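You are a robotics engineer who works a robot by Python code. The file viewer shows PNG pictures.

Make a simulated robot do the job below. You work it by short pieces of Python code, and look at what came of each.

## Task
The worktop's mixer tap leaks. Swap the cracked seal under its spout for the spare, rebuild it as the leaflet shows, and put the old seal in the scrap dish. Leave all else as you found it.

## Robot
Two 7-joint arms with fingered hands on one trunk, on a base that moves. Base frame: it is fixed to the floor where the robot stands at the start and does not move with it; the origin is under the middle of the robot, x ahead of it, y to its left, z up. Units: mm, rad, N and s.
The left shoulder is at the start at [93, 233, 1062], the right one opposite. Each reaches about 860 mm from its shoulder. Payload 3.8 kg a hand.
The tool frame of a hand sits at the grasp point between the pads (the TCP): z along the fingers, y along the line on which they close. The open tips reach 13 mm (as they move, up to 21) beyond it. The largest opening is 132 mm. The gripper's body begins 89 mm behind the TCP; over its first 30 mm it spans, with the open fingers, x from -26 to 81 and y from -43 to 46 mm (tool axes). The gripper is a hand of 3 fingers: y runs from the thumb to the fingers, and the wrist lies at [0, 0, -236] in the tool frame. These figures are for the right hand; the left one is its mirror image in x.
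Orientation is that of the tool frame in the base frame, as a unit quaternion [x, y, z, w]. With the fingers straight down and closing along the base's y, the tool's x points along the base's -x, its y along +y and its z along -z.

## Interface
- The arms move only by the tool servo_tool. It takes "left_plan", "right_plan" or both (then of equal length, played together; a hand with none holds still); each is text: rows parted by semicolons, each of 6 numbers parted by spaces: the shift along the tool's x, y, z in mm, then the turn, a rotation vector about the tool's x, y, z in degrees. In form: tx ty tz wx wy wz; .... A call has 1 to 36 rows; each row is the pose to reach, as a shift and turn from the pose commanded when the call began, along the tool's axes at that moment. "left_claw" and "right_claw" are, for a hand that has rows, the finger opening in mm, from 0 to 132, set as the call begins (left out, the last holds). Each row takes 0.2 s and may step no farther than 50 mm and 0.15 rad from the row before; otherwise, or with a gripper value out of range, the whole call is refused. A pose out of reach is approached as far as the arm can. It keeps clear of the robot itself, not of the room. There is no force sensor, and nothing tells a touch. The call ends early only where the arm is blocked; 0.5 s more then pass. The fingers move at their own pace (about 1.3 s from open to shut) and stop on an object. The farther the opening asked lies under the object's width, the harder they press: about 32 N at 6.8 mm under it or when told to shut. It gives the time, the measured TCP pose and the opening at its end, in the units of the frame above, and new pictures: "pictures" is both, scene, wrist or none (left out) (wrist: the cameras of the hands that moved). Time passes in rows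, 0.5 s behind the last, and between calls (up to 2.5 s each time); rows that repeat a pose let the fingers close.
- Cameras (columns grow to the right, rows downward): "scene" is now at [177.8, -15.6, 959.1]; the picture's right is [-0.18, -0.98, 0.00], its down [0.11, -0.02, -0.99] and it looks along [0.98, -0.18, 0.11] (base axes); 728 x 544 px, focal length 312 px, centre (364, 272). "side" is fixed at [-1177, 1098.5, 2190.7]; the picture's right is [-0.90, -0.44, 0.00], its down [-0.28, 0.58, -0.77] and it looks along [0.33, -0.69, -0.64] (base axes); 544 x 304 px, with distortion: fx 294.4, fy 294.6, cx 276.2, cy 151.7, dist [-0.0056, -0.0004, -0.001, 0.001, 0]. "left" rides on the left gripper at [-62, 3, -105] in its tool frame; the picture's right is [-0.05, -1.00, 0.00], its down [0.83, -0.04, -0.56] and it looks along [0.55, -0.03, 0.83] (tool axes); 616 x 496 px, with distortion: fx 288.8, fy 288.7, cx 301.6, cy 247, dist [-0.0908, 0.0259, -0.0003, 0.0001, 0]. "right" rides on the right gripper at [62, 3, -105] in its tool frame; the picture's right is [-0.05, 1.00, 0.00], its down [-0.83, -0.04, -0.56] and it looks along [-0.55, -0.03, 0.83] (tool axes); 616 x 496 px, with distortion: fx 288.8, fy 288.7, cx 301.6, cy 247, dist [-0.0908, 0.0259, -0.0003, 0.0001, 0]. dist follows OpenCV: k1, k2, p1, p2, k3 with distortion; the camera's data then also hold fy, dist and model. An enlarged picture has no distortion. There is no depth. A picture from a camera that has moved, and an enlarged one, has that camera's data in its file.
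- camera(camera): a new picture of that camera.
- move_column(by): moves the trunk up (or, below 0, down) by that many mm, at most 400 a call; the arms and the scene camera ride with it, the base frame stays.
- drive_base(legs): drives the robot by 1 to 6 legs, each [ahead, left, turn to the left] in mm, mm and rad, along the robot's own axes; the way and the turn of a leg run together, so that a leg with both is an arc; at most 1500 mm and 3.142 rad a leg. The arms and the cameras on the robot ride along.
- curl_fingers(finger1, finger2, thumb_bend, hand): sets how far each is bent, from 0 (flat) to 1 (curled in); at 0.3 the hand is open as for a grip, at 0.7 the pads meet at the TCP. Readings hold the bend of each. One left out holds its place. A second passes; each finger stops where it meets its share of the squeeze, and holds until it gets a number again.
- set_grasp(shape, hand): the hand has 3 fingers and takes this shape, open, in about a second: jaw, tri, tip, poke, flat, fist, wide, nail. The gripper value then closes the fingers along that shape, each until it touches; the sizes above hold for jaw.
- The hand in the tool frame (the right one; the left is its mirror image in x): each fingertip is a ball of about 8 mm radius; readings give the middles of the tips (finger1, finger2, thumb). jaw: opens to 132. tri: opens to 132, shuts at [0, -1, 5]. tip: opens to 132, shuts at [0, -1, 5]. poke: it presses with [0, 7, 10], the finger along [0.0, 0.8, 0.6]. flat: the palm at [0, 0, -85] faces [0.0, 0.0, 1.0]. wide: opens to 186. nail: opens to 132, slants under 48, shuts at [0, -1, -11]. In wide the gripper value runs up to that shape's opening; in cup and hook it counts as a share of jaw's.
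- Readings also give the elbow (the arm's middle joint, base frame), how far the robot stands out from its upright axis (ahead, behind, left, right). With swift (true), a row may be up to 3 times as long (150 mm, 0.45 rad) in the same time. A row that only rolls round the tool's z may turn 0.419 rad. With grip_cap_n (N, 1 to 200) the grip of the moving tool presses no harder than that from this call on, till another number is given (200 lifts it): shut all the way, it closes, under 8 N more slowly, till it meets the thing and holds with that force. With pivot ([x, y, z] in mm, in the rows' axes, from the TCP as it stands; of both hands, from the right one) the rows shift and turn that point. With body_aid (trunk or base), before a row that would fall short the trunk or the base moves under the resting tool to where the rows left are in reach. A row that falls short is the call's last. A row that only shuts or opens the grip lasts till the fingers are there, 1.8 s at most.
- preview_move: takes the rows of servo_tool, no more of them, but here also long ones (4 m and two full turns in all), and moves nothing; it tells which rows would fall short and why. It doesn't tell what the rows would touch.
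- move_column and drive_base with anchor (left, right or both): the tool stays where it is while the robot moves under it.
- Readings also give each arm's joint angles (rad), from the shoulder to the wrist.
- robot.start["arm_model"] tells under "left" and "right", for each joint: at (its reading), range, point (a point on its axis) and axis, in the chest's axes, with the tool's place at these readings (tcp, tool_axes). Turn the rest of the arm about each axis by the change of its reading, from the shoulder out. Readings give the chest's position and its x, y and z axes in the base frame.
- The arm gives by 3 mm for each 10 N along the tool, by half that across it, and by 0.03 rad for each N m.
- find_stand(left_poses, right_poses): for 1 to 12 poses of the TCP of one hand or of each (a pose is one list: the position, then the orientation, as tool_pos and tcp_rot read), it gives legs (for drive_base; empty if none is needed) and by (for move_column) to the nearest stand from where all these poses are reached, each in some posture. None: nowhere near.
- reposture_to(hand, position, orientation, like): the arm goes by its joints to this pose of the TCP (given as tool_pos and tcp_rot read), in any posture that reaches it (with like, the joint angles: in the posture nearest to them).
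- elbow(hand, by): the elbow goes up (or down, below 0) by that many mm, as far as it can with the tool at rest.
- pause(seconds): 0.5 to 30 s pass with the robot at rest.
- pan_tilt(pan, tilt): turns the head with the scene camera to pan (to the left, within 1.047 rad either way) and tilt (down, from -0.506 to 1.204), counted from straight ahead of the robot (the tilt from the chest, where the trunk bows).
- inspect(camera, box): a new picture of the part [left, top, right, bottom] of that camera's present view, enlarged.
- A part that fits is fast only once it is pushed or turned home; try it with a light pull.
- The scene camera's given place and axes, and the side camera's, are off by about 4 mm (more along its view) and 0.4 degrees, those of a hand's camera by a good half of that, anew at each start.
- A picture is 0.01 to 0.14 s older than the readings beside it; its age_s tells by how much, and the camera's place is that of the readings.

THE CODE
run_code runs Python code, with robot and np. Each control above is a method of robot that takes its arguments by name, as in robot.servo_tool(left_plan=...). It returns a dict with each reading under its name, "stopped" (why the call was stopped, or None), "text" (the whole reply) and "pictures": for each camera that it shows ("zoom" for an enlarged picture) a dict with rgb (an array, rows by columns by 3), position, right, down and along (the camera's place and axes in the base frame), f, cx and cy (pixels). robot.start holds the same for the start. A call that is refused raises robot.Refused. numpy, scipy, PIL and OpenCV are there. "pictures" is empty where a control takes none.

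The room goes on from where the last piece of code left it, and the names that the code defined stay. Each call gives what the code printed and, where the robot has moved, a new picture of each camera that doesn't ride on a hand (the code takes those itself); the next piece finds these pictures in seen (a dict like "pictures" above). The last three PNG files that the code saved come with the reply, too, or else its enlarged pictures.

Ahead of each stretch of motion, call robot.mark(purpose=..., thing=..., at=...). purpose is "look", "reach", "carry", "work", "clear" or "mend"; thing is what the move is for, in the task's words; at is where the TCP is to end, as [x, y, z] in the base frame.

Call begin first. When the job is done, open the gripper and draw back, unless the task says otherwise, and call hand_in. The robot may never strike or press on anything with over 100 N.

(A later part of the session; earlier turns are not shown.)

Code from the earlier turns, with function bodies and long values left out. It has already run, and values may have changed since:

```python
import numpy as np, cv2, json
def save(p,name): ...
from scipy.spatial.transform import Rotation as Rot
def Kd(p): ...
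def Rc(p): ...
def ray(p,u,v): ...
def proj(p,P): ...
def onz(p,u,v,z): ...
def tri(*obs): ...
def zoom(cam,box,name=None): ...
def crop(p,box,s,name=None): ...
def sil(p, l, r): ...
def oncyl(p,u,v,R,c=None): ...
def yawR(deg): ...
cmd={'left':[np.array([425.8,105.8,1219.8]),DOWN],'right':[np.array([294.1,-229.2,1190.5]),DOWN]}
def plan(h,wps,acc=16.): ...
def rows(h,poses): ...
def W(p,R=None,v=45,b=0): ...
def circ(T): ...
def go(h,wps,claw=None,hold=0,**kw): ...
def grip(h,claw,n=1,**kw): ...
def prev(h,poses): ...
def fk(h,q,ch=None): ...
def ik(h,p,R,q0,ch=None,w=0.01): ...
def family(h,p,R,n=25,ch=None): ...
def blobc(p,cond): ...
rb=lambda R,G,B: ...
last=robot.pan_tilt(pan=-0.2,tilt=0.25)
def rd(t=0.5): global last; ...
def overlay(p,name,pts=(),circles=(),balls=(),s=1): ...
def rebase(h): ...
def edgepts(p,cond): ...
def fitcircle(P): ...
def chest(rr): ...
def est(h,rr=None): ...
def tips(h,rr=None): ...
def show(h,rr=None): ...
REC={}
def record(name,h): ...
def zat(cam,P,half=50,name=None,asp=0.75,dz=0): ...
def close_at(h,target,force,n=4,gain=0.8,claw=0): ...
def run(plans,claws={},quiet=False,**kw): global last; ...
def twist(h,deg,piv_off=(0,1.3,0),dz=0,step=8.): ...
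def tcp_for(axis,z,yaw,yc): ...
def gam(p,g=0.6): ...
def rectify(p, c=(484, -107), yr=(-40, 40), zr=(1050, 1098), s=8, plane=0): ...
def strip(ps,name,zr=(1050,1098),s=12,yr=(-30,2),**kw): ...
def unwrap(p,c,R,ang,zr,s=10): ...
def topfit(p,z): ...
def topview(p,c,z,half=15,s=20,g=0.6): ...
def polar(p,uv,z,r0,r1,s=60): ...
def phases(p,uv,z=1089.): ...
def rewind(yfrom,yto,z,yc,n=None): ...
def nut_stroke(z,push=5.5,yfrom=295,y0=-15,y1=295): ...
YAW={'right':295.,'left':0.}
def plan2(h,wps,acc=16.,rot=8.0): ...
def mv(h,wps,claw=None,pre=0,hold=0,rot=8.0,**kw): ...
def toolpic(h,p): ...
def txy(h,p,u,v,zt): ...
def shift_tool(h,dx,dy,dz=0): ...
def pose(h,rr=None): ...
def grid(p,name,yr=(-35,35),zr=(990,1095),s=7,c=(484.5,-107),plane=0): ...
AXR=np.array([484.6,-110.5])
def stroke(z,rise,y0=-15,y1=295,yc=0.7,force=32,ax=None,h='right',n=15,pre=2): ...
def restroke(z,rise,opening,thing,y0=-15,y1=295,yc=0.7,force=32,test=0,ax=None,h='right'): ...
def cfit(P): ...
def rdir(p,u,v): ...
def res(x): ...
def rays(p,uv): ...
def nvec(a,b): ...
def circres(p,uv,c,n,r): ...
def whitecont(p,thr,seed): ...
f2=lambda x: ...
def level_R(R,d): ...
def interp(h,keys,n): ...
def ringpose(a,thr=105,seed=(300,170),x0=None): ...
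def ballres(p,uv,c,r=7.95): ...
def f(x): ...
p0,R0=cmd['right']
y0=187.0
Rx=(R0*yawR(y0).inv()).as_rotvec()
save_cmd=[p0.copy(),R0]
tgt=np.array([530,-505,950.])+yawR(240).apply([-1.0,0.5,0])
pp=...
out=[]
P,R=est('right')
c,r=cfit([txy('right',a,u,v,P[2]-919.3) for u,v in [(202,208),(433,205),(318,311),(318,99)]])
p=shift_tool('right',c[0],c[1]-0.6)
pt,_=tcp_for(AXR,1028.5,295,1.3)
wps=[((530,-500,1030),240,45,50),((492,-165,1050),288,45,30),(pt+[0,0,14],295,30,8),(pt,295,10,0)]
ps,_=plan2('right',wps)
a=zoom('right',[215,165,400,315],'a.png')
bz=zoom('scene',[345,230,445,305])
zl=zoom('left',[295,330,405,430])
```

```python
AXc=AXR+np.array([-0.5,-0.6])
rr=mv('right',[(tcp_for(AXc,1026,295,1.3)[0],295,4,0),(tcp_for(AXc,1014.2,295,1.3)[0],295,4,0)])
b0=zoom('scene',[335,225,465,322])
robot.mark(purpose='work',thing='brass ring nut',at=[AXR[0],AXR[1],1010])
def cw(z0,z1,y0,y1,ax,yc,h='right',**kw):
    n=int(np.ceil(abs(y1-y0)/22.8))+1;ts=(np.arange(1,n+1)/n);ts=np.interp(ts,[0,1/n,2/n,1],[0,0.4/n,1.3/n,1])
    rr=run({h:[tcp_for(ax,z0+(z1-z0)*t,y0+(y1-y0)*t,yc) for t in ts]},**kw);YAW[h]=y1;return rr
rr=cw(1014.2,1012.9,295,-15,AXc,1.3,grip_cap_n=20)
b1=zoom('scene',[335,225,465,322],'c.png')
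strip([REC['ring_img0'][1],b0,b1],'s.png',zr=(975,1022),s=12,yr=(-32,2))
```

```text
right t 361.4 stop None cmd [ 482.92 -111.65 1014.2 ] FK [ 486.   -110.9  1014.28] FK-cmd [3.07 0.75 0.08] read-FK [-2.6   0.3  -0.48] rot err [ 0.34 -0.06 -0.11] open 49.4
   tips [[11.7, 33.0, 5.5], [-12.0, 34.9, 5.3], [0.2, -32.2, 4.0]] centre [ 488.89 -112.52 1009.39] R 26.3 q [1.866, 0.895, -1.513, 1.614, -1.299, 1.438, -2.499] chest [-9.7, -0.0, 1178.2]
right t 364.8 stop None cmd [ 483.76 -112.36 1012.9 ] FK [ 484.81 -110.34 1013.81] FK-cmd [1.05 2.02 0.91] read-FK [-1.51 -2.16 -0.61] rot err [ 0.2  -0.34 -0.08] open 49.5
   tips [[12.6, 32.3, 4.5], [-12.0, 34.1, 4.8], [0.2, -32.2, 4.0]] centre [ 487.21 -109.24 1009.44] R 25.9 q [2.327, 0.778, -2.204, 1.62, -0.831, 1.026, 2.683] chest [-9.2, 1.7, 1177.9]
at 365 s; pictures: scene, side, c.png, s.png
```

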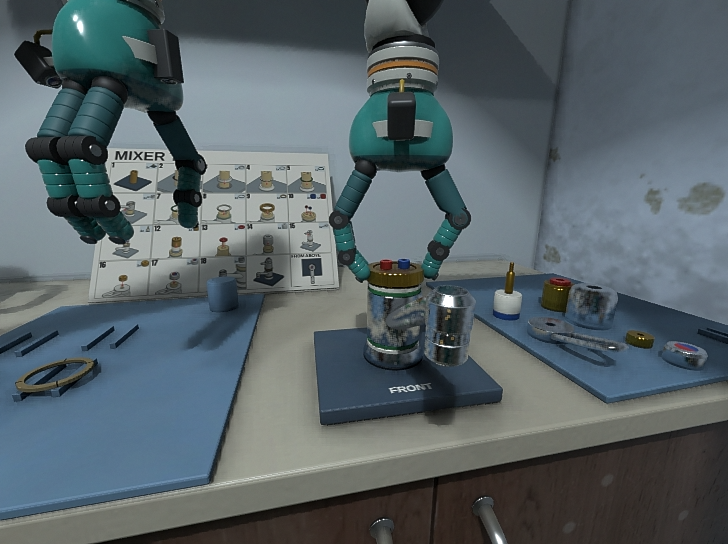

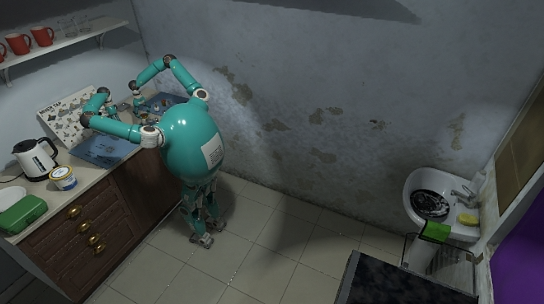

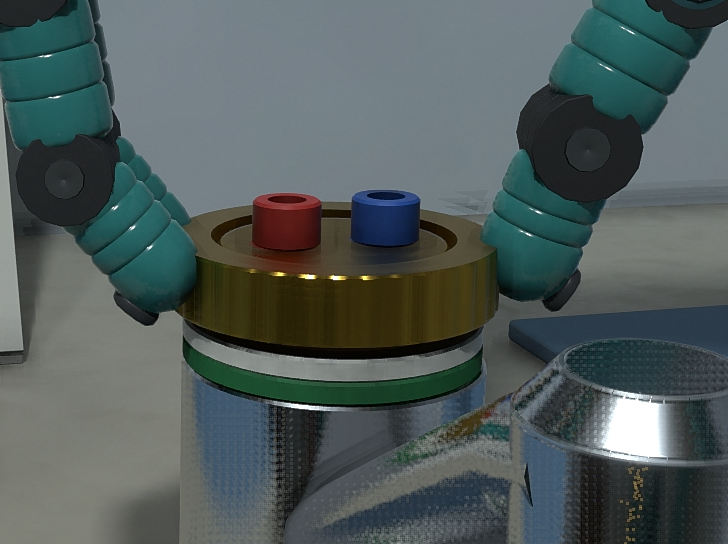

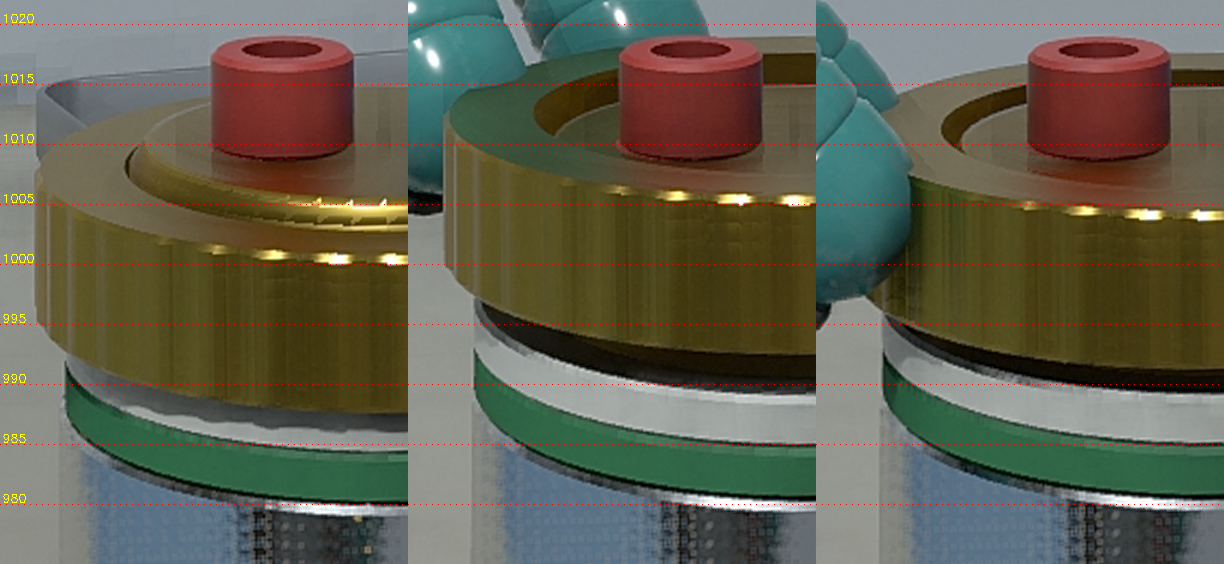

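```python
restroke(1013.3,-1.3,64,'brass ring nut',y0=295,y1=-10,force=22,yc=0.9)
b2=zoom('scene',[335,225,465,322])
restroke(1012.0,-1.3,64,'brass ring nut',y0=295,y1=-10,force=22,yc=0.9)
b3=zoom('scene',[335,225,465,322],'c.png')
strip([REC['ring_img0'][1],b2,b3],'s.png',zr=(975,1022),s=12,yr=(-32,2))
```

```text
right t 373.3 stop None cmd [ 484.44 -111.39 1012.  ] FK [ 484.93 -112.92 1011.05] FK-cmd [ 0.49 -1.54 -0.95] read-FK [-0.73  0.72  0.15] rot err [-0.18  0.06 -0.23] open 49.5
   tips [[12.3, 31.8, 4.9], [-12.1, 33.4, 5.1], [0.1, -32.7, 3.7]] centre [ 487.05 -112.21 1006.45] R 25.9 q [2.297, 0.782, -2.166, 1.607, -0.862, 1.056, 2.616] chest [-10.0, -1.4, 1177.4]
right t 382.5 stop None cmd [ 484.44 -111.39 1010.7 ] FK [ 483.43 -112.27 1011.44] FK-cmd [-1.01 -0.88  0.74] read-FK [ 1.27  0.27 -0.34] rot err [ 0.11  0.   -0.11] open 48.4
   tips [[12.4, 32.0, 5.1], [-11.7, 32.7, 5.5], [-0.4, -33.8, 3.8]] centre [ 484.07 -111.99 1006.66] R 26.2 q [2.279, 0.782, -2.162, 1.607, -0.866, 1.049, 2.613] chest [-12.3, -0.5, 1180.2]
at 382 s; pictures: scene, side, c.png, s.png
```

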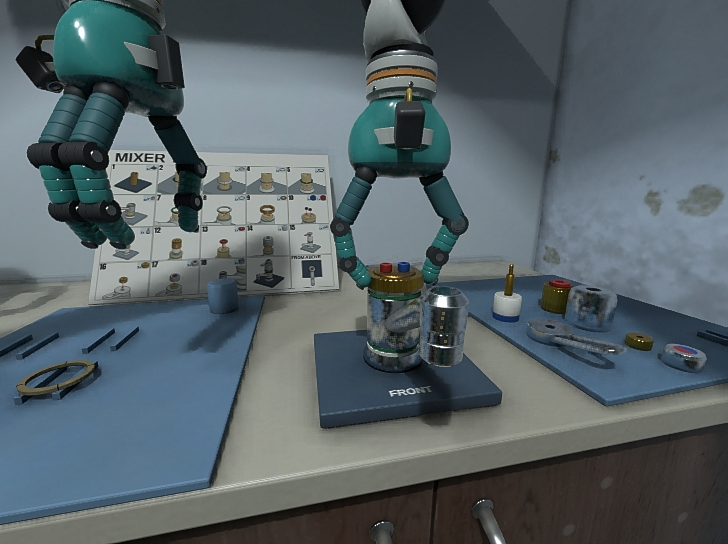

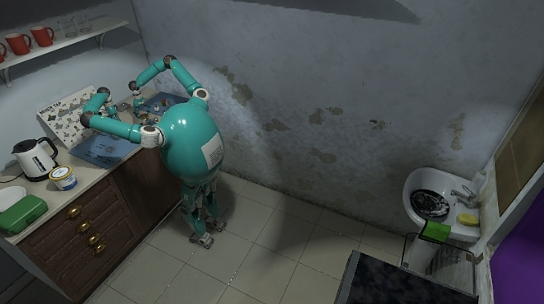

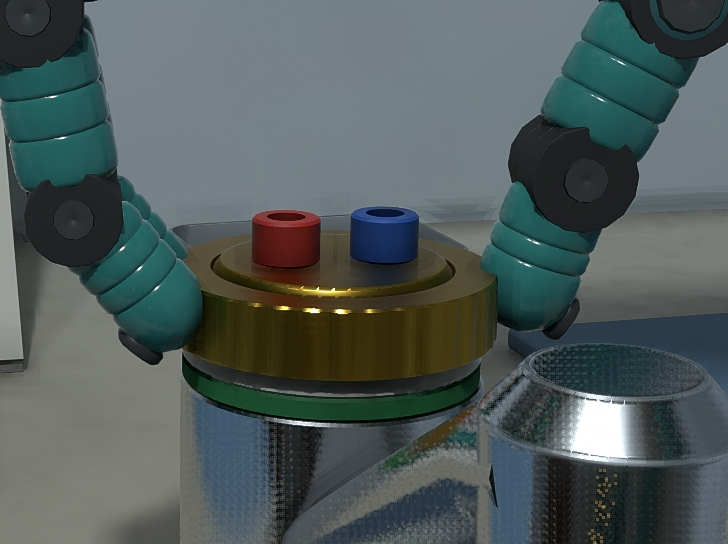

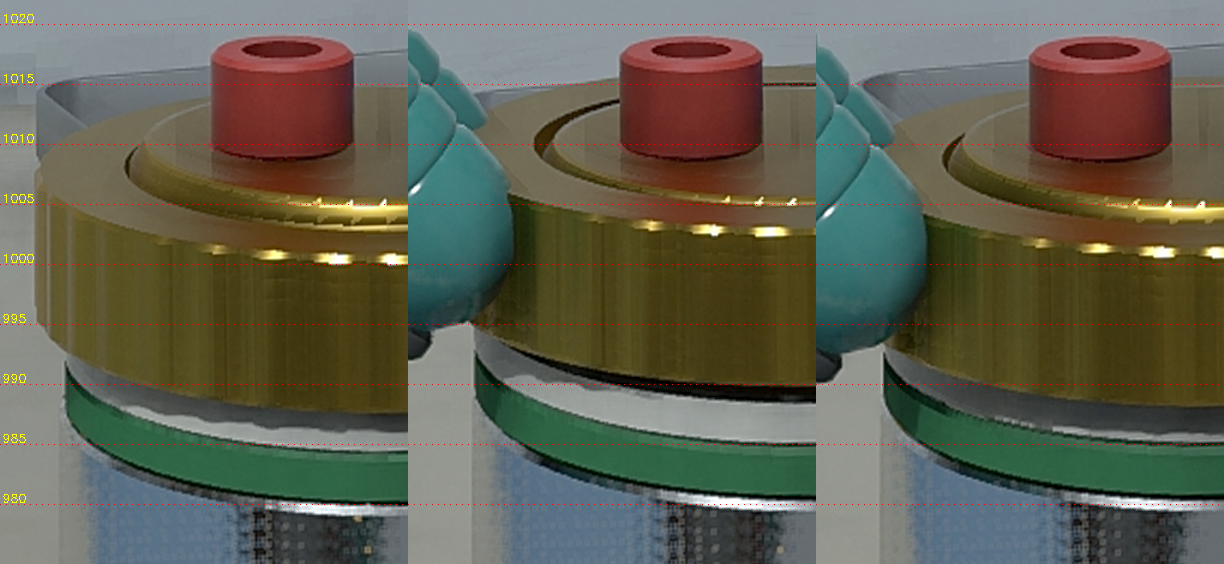

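```python
restroke(1010.7,-0.4,64,'brass ring nut',y0=215,y1=105,force=40,yc=0.9)
b4=zoom('scene',[335,225,465,322],'c.png');a4=zoom('right',[215,165,400,315],'a.png')
strip([REC['ring_img0'][1],b3,b4],'s.png',zr=(975,1022),s=12,yr=(-17,17))
```

```text
right t 389.1 stop None cmd [ 485.47 -110.27 1010.3 ] FK [ 487.13 -109.59 1009.86] FK-cmd [ 1.66  0.68 -0.44] read-FK [-1.73  0.09  0.14] rot err [0.08 0.03 0.14] open 48.7
   tips [[12.5, 32.7, 5.1], [-12.3, 31.7, 4.6], [-0.2, -31.9, 4.6]] centre [ 486.18 -111.23 1005.1 ] R 25.3 q [2.066, 0.859, -1.834, 1.593, -1.114, 1.243, 0.731] chest [-12.2, 0.4, 1179.3]
at 389 s; pictures: scene, side, c.png, a.png, s.png
```

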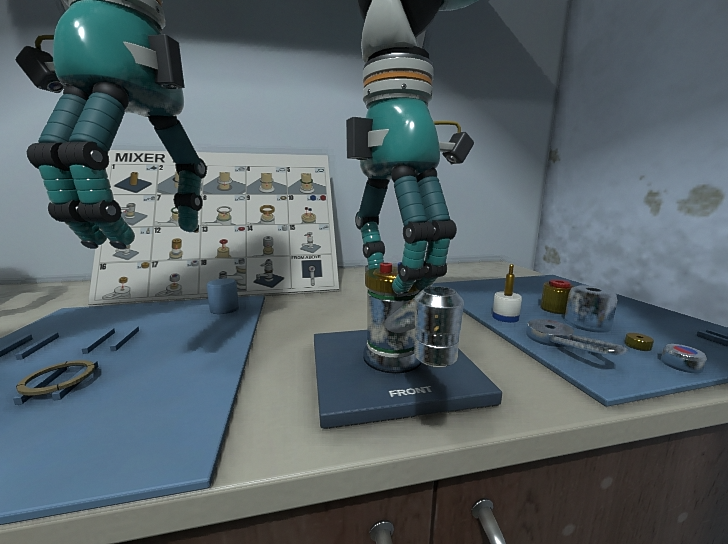

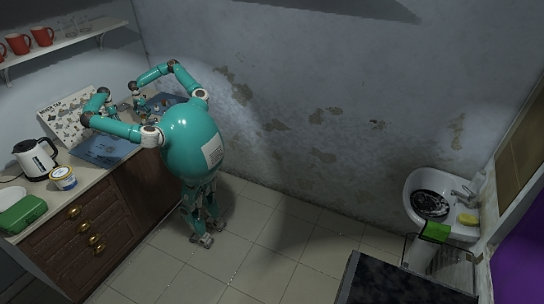

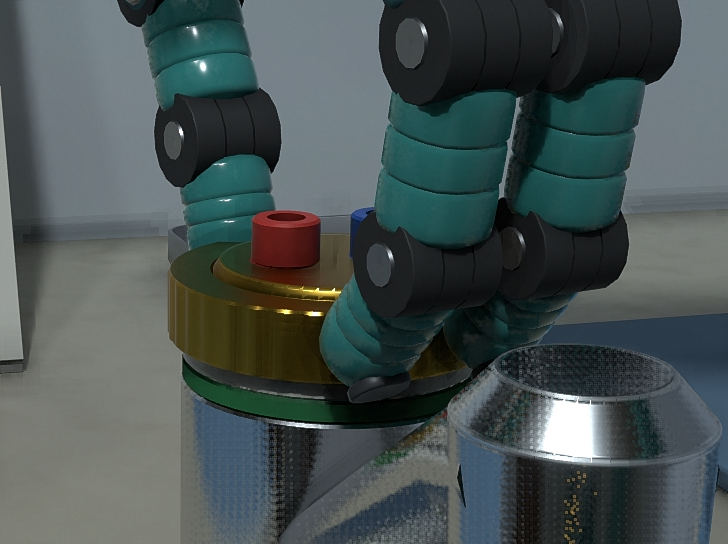

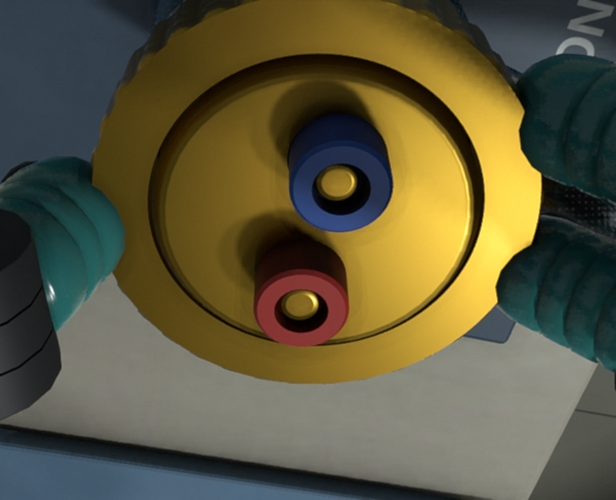

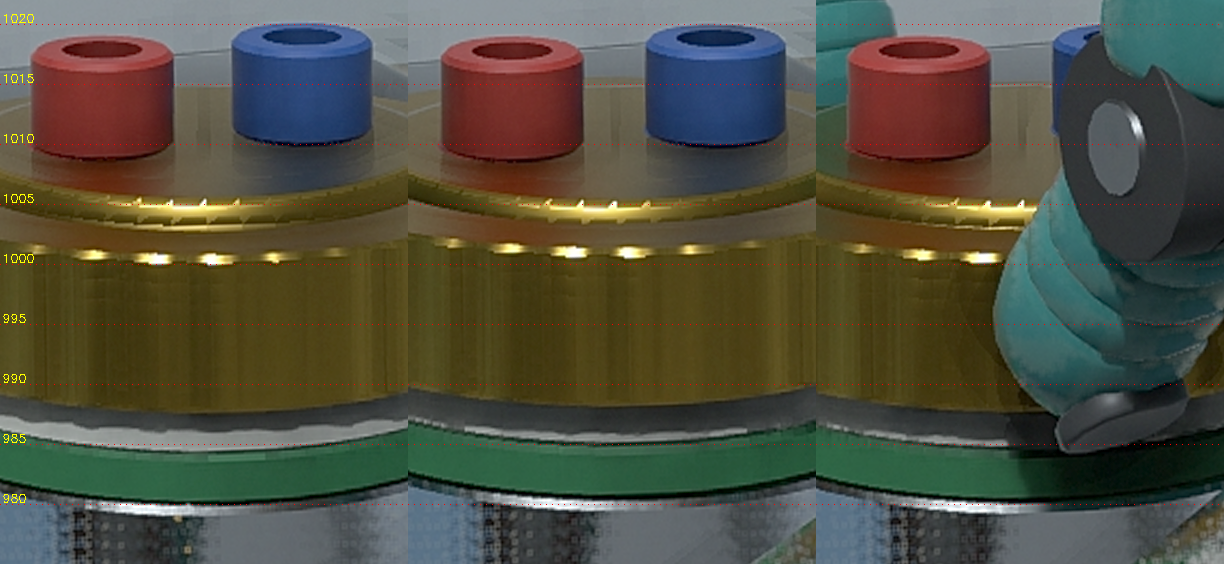

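```python
def rerr(h='right'):
    P,R=est(h);return (R*cmd[h][1].inv()).as_rotvec(degrees=True)[2]
def tighten(z,ax,yc,step=24,nmax=4,lim=0.7,h='right'):
    for k in range(nmax):
        y=YAW[h];run({h:[tcp_for(ax,z,y-step*t,yc) for t in (0.3,0.7,1)]},quiet=True);YAW[h]=y-step
        print('yaw',YAW[h],'lag %.2f'%rerr(h),'FK-cmd',est(h)[0]-cmd[h][0],'open',last[h+'_opening'],last['stopped'],last[h+'_fingertips'])
        if rerr(h)>lim or last['stopped']: break
tighten(1010.2,AXR,0.9)
b5=zoom('scene',[335,225,465,322],'c.png');a5=zoom('right',[215,165,400,315],'a.png')
strip([REC['ring_img0'][1],b4,b5],'s.png',zr=(975,1022),s=12,yr=(-12,25))
```

```text
yaw 81 lag 0.12 FK-cmd [1.52 1.21 0.09] open 48.7 None [[12.5, 32.7, 5.1], [-12.3, 31.7, 4.6], [-0.2, -31.9, 4.6]]
yaw 57 lag 0.08 FK-cmd [ 2.31  0.26 -0.58] open 48.7 None [[12.5, 32.7, 5.1], [-12.3, 31.7, 4.6], [-0.2, -31.9, 4.6]]
yaw 33 lag 0.36 FK-cmd [ 2.49  0.63 -1.21] open 48.7 None [[12.5, 32.7, 5.1], [-12.3, 31.7, 4.6], [-0.2, -31.9, 4.6]]
yaw 9 lag 1.70 FK-cmd [ 2.8  -0.55 -0.46] open 48.8 None [[12.5, 32.7, 5.1], [-12.4, 32.7, 5.2], [-0.1, -33.2, 4.5]]
at 393 s; pictures: scene, side, c.png, a.png, s.png
```

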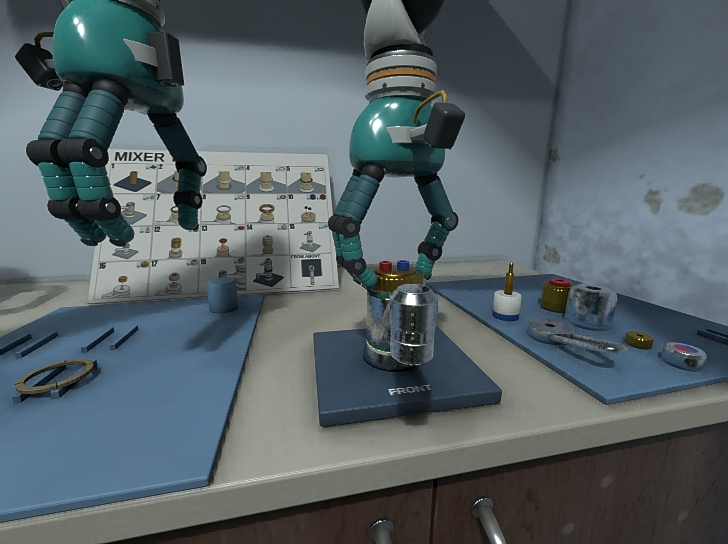

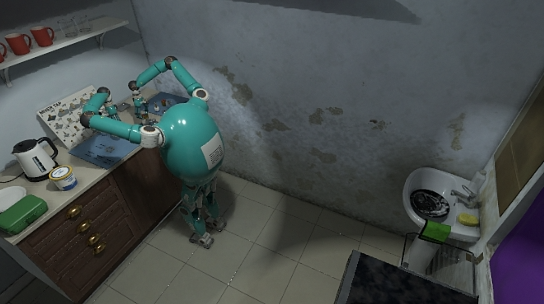

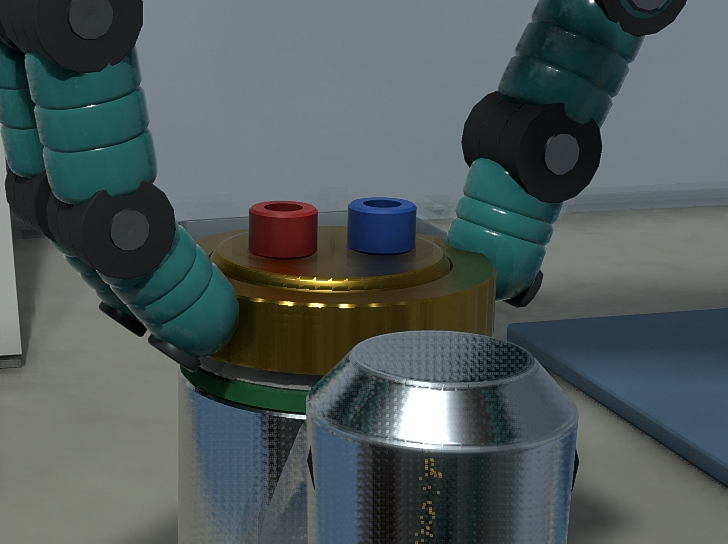

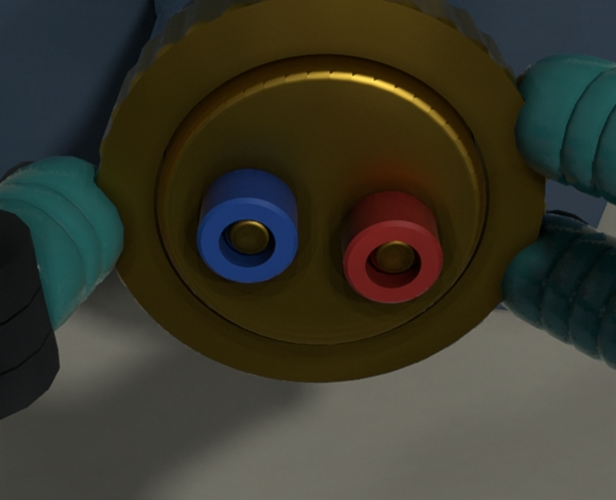

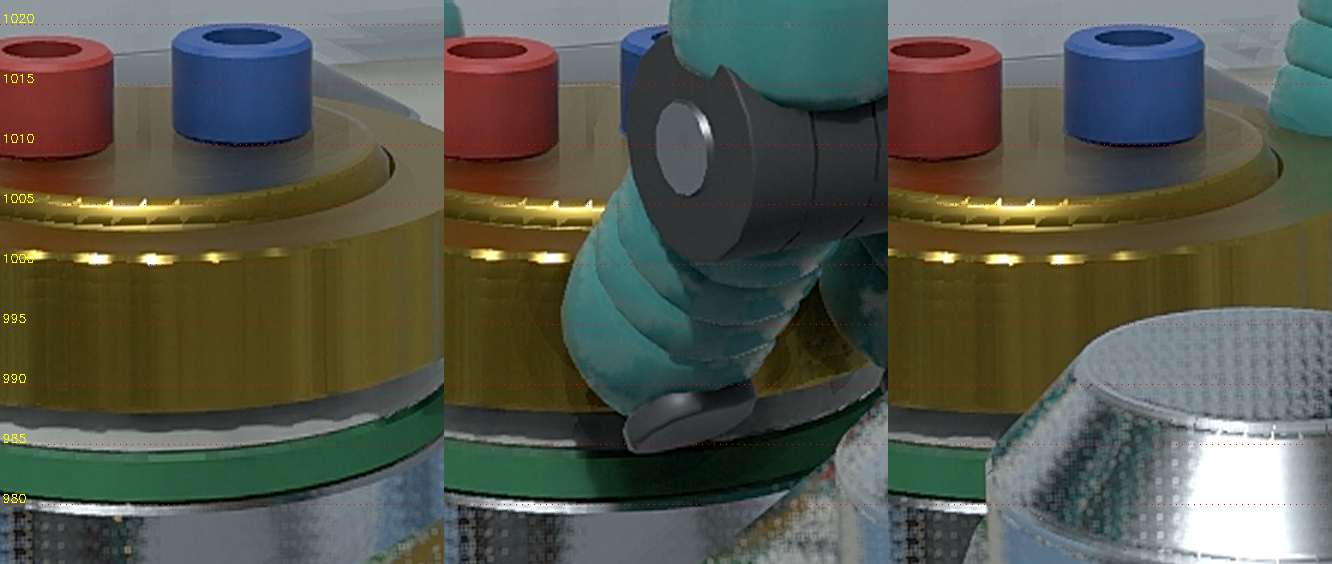

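```python
def heading(b,u,v):
    hd=onz(b,u,v,1030);return np.degrees(np.arctan2(-(hd[1]+107),-(hd[0]-484.5))),hd
h0,hd=heading(b5,441,358);print(h0,hd)
robot.mark(purpose='reach',thing='spout',at=[AXR[0],AXR[1],976])
AXs=AXR+[-1,0]
run({'right':[tcp_for(AXs,1010.2,9,0.7)]*2+[tcp_for(AXs,z,y,0.7) for z,y in [(1005,5),(992,-2),(981,-8),(976,-10)]]},{'right':66},quiet=True);YAW['right']=-10
robot.mark(purpose='work',thing='spout',at=[AXR[0],AXR[1],976])
grip('right',0,grip_cap_n=25)
dy=-h0-0.3
run({'right':[tcp_for(AXs,976,-10+dy*t,0.7) for t in (0.15,0.45,0.8,1)]});YAW['right']=-10+dy
bz=zoom('scene',[335,245,505,372],'b.png')
```

```text
-11.915929638427807 [ 362.15  -81.18 1030.  ]
right t 395.7 stop None cmd [ 483.48 -111.19  976.  ] FK [ 479.18 -110.42  977.44] FK-cmd [-4.3   0.77  1.44] read-FK [ 1.02 -0.38  0.46] rot err [ 0.03 -0.15  0.03] open 42.7
   tips [[11.7, 28.4, 4.1], [-12.1, 32.2, 5.3], [0.0, -30.6, 4.4]] centre [ 484.17 -110.25  972.85] R 24.0 q [2.234, 0.766, -2.169, 1.637, -0.92, 0.984, 2.655] chest [-12.8, 0.5, 1178.1]
right t 397.0 stop None cmd [ 483.62 -111.2   976.  ] FK [ 480.12 -109.88  979.73] FK-cmd [-3.5   1.32  3.73] read-FK [ 0.28 -0.32 -0.23] rot err [ 0.   -0.23 -0.15] open 43.7
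   tips [[12.4, 26.0, 5.3], [-11.9, 29.2, 5.7], [0.3, -32.3, 4.6]] centre [ 483.69 -110.89  974.53] R 23.4 q [2.215, 0.78, -2.131, 1.634, -0.951, 1.011, 2.473] chest [-12.8, 0.6, 1178.0]
at 397 s; pictures: scene, side, b.png
```

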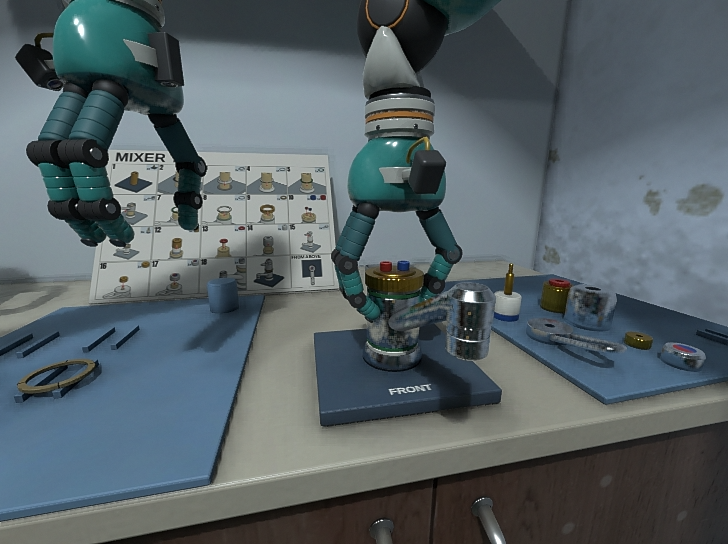

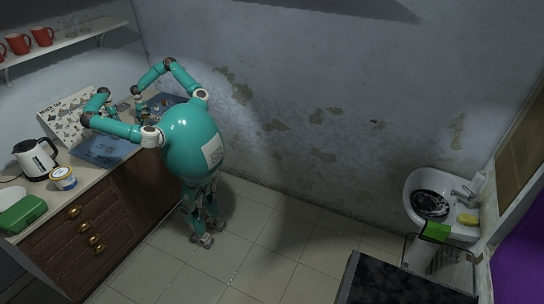

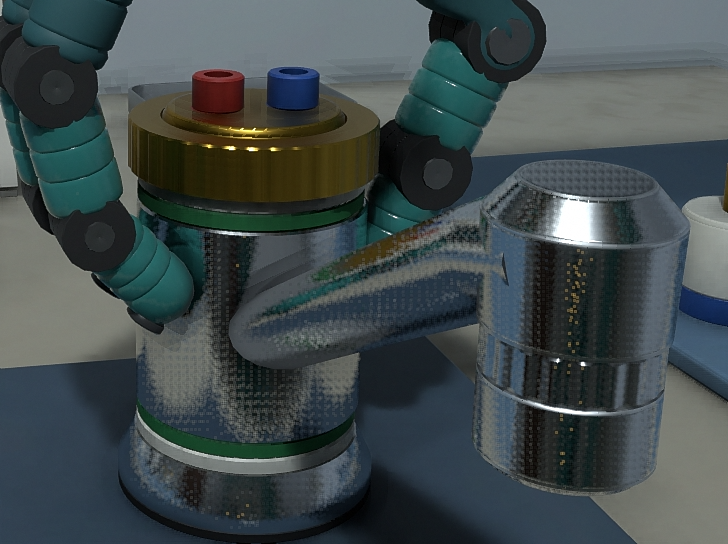

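```python
h1,hd=heading(bz,587,180);print(h1,hd)
y=YAW['right'];dy=-(h1-0.0)
run({'right':[tcp_for(AXs+[1,0],976.5,y+dy*t,0.7) for t in (0.5,1)]},quiet=True);YAW['right']=y+dy
robot.mark(purpose='reach',thing='cartridge',at=[572,-312,934])
p0=cmd['right'][0].copy()
rr=mv('right',[(p0+[1.5,0,75],YAW['right'],35,25),((572,-312,1030),0,45,30),((572,-312,958),0,30,0)],claw=68,pre=2,pictures='wrist')
a=zoom('right',[170,130,440,370],'a.png');bz=zoom('scene',[335,245,505,372],'b.png')
```

```text
4.115088901938988 [ 359.23 -116.01 1030.  ]
right t 401.3 stop None cmd [ 572. -312.  958.] FK [ 569.9  -311.93  957.48] FK-cmd [-2.1   0.07 -0.52] read-FK [ 0.7   0.83 -0.88] rot err [0.12 0.03 0.09] open 68.7
   tips [[12.6, 42.1, 5.8], [-13.1, 41.7, 6.7], [-0.6, -43.3, 3.4]] centre [ 569.5  -311.66  952.21] R 35.6 q [1.962, 0.983, -2.136, 1.194, -0.937, 1.157, 1.916] chest [-13.1, -0.3, 1179.3]
at 401 s; pictures: scene, side, a.png, b.png
```

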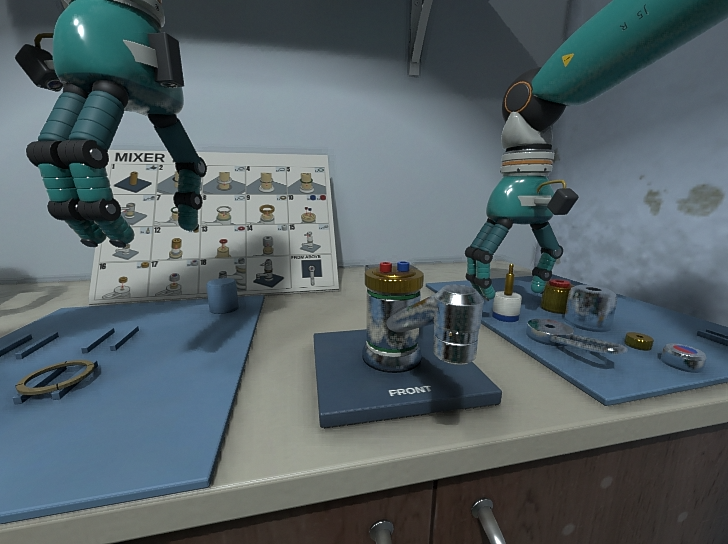

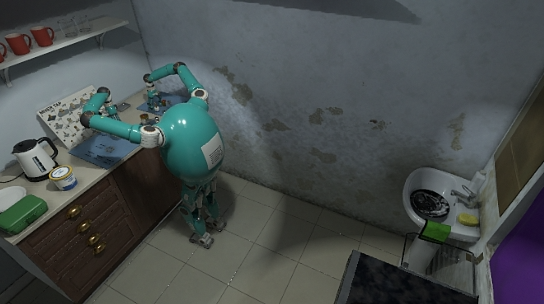

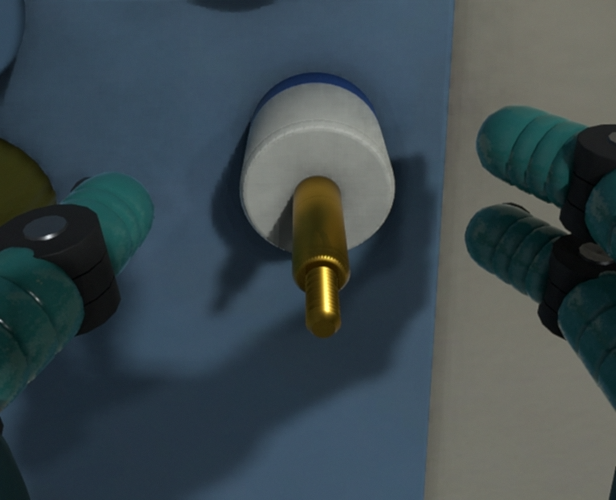

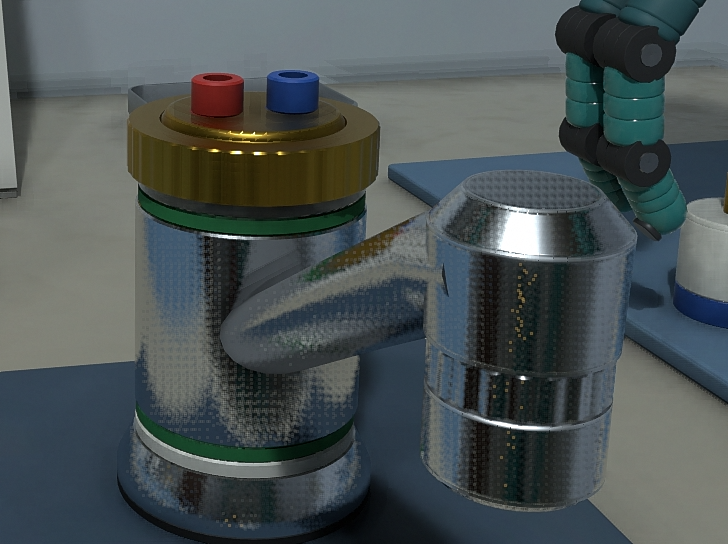

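```python
P,R=est('right')
c,r=cfit([txy('right',a,u,v,P[2]-940.5) for u,v in [(241,187),(396,183),(318,121),(270,240),(368,237)]]);print(c,r)
p=shift_tool('right',c[0],c[1]-0.8);p[2]=934.8
rr=mv('right',[(p,0,14,0)],claw=48)
rr=run({'right':[(p,yawR(0))]},{'right':0},grip_cap_n=10)
robot.mark(purpose='carry',thing='cartridge',at=[AXR[0],AXR[1],1038])
pt,_=tcp_for(AXR,1050,0,0.8)
rr=mv('right',[(p+[0,0,60],0,30,35),((500,-165,1066),0,45,30),(pt+[0,0,12],0,30,8),(pt,0,10,0)],pictures='wrist')
a=zoom('right',[170,130,440,370],'a.png');bz=zoom('scene',[345,175,455,295]);grid(bz,'g.png',yr=(-40,40),zr=(995,1110),s=8)
zl=zoom('left',[295,335,425,465]);grid(zl,'b.png',yr=(-40,40),zr=(985,1090),s=8,c=(486.5,-111.5))
```

```text
[-3.49  1.75] 18.16350154159674
right t 402.4 stop None cmd [ 575.49 -311.05  934.8 ] FK [ 572.01 -310.94  935.03] FK-cmd [-3.47  0.11  0.23] read-FK [ 1.29  0.24 -0.33] rot err [0.11 0.1  0.02] open 44.7
   tips [[11.5, 31.3, 5.1], [-11.7, 28.5, 5.4], [-0.2, -28.1, 3.1]] centre [ 568.75 -308.86  930.52] R 22.4 q [1.918, 0.96, -2.133, 1.175, -0.942, 1.124, 1.915] chest [-13.2, -0.2, 1179.3]
right t 404.1 stop None cmd [ 575.49 -311.05  934.8 ] FK [ 572.66 -311.42  935.31] FK-cmd [-2.83 -0.37  0.51] read-FK [ 0.64  0.72 -0.81] rot err [ 0.1   0.03 -0.06] open 29.0
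   tips [[12.1, 21.9, 5.6], [-12.1, 23.0, 5.4], [0.2, -23.7, 3.7]] centre [ 573.63 -310.46  930.42] R 16.7 q [1.918, 0.96, -2.133, 1.173, -0.942, 1.124, 1.915] chest [-13.1, -0.2, 1179.3]
right t 406.5 stop None cmd [ 484.6 -111.3 1050. ] FK [ 481.99 -112.44 1049.52] FK-cmd [-2.61 -1.14 -0.48] read-FK [ 0.01 -0.06 -0.02] rot err [0.14 0.03 0.07] open 29.0
   tips [[12.1, 21.9, 5.6], [-12.1, 23.0, 5.4], [0.2, -23.7, 3.7]] centre [ 482.96 -111.46 1044.63] R 16.7 q [2.311, 0.833, -2.084, 1.595, -0.874, 1.162, 2.445] chest [-10.7, -0.7, 1178.4]
at 407 s; pictures: scene, side, a.png, g.png, b.png
```

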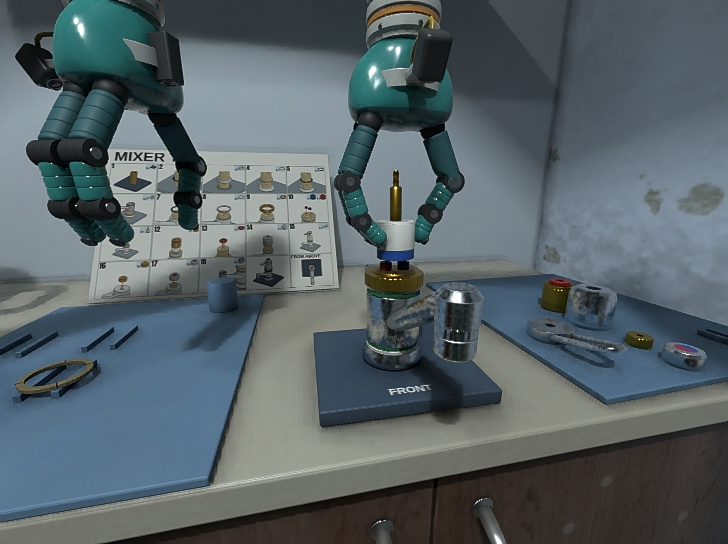

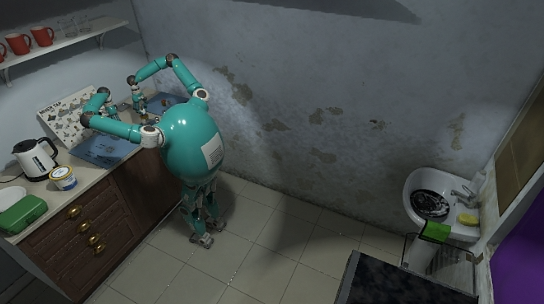

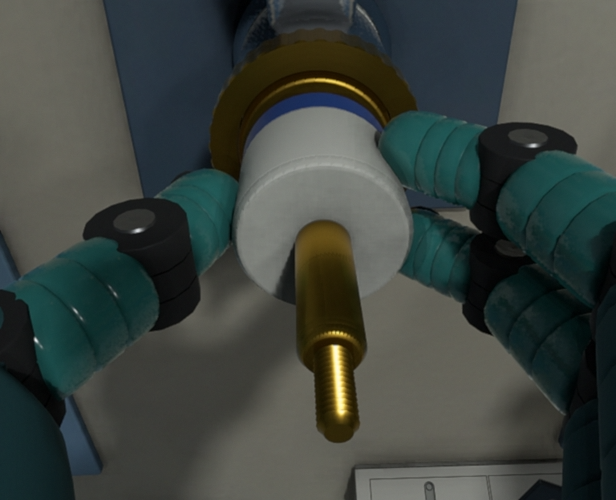

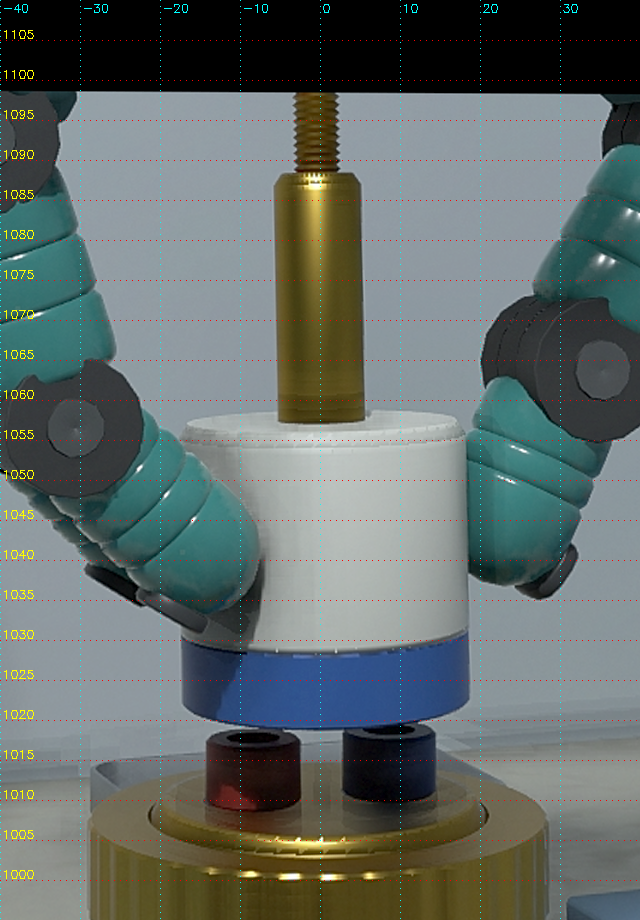

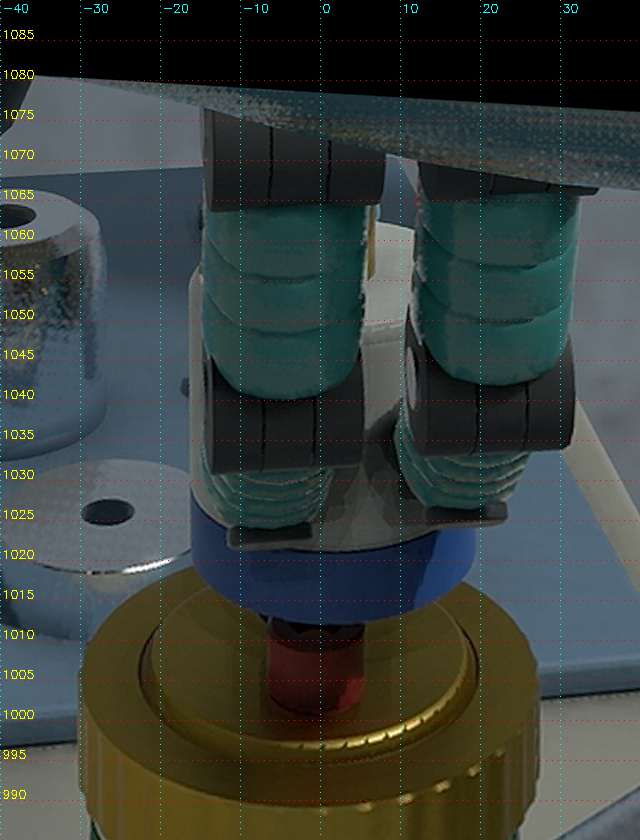

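```python
p=cmd['right'][0]+[3.0,-0.1,0]
rr=run({'right':[(p+[-1.5,0,0],yawR(0)),(p+[0,0,-0.5],yawR(0))]+[(np.r_[p[:2],z],yawR(0)) for z in (1048,1046,1043.5,1041,1038.5,1036.5)]},pictures='wrist')
a=zoom('right',[170,130,440,370],'a.png');bz=zoom('scene',[345,175,455,295]);grid(bz,'g.png',yr=(-40,40),zr=(995,1100),s=8)
zl=zoom('left',[295,335,425,465]);grid(zl,'b.png',yr=(-40,40),zr=(985,1090),s=8,c=(486.5,-111.5))
```

```text
right t 408.5 stop None cmd [ 487.6 -111.4 1036.5] FK [ 488.17 -112.8  1037.46] FK-cmd [ 0.57 -1.4   0.96] read-FK [-0.57  1.2  -1.16] rot err [ 0.17 -0.    0.03] open 27.9
   tips [[12.3, 19.8, 4.5], [-11.5, 20.8, 5.1], [-0.2, -20.1, 2.8]] centre [ 488.55 -110.93 1033.35] R 14.0 q [2.283, 0.819, -2.087, 1.576, -0.885, 1.145, 2.438] chest [-11.0, -0.5, 1178.5]
at 409 s; pictures: scene, side, a.png, g.png, b.png
```

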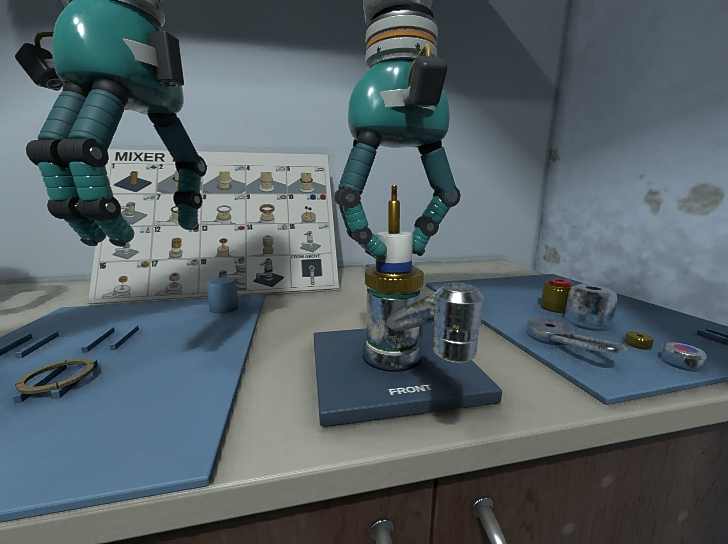

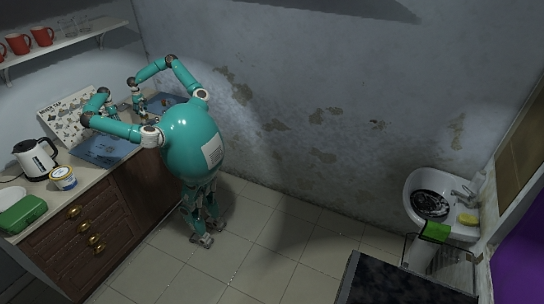

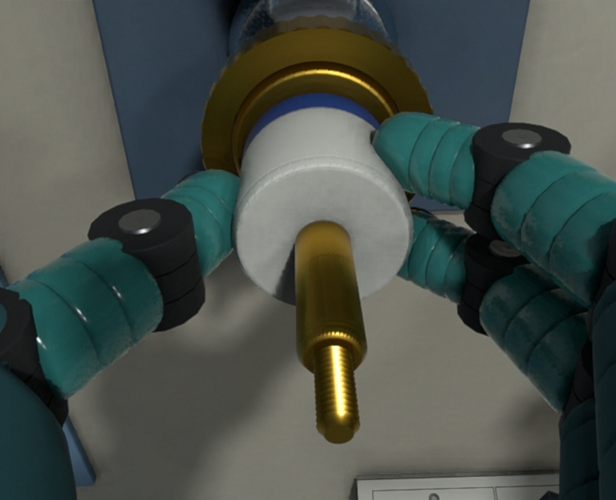

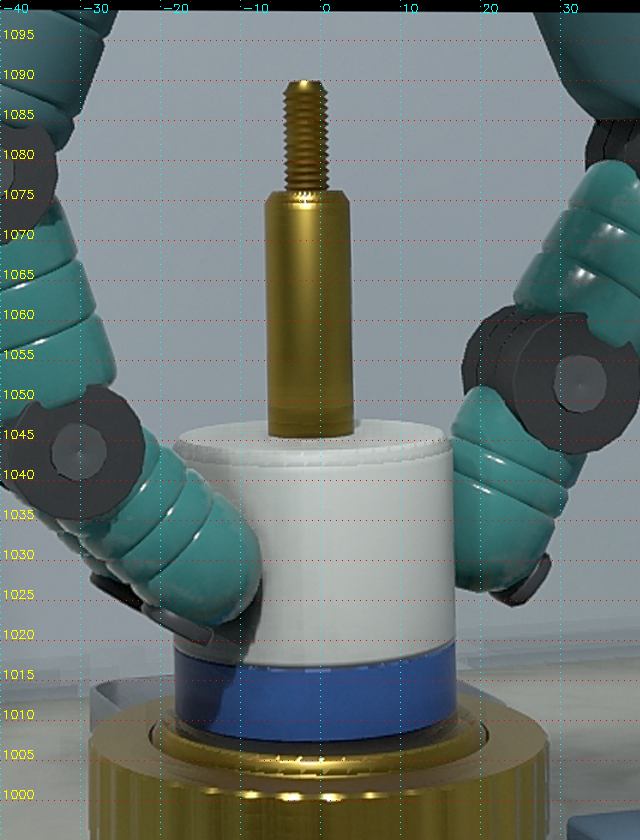

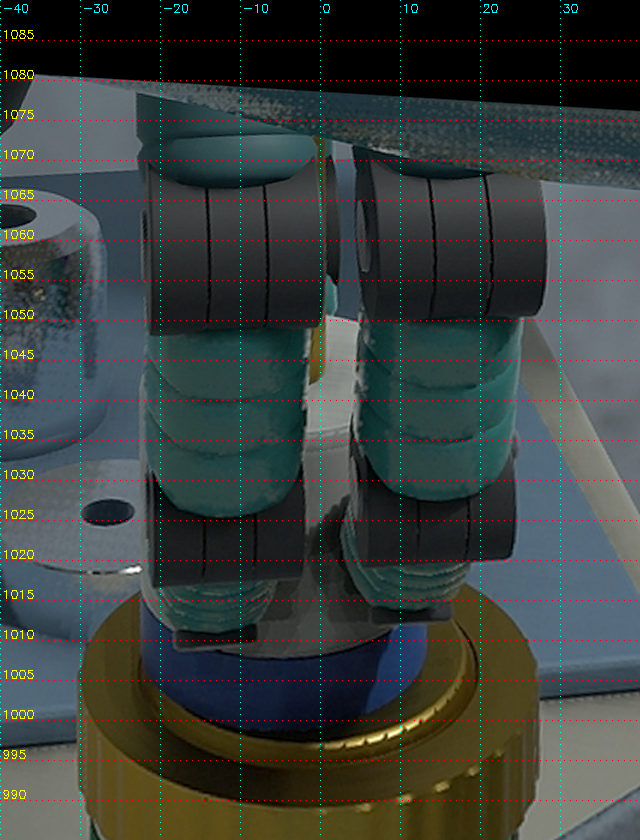

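```python
p=cmd['right'][0]+[-2.6,0.5,0]
rr=run({'right':[(cmd['right'][0]+[-0.8,0.1,1.5],yawR(0)),(p+[0,0,1.5],yawR(0)),(p+[0,0,-0.3],yawR(0))]},pictures='wrist')
bz=zoom('scene',[345,175,455,295]);grid(bz,'g.png',yr=(-40,40),zr=(995,1100),s=8)
zl=zoom('left',[295,335,425,465]);grid(zl,'b.png',yr=(-40,40),zr=(985,1090),s=8,c=(486.5,-111.5))
```

```text
right t 409.6 stop None cmd [ 485.  -110.9 1036.2] FK [ 485.41 -112.28 1036.35] FK-cmd [ 0.41 -1.38  0.15] read-FK [-1.41  0.18 -0.45] rot err [0.09 0.04 0.1 ] open 26.7
   tips [[11.7, 19.4, 3.9], [-12.2, 19.7, 5.0], [0.3, -20.1, 2.5]] centre [ 485.88 -110.75 1032.56] R 13.6 q [2.286, 0.82, -2.089, 1.588, -0.887, 1.14, 2.445] chest [-11.0, -0.5, 1178.5]
at 410 s; pictures: scene, side, g.png, b.png
```

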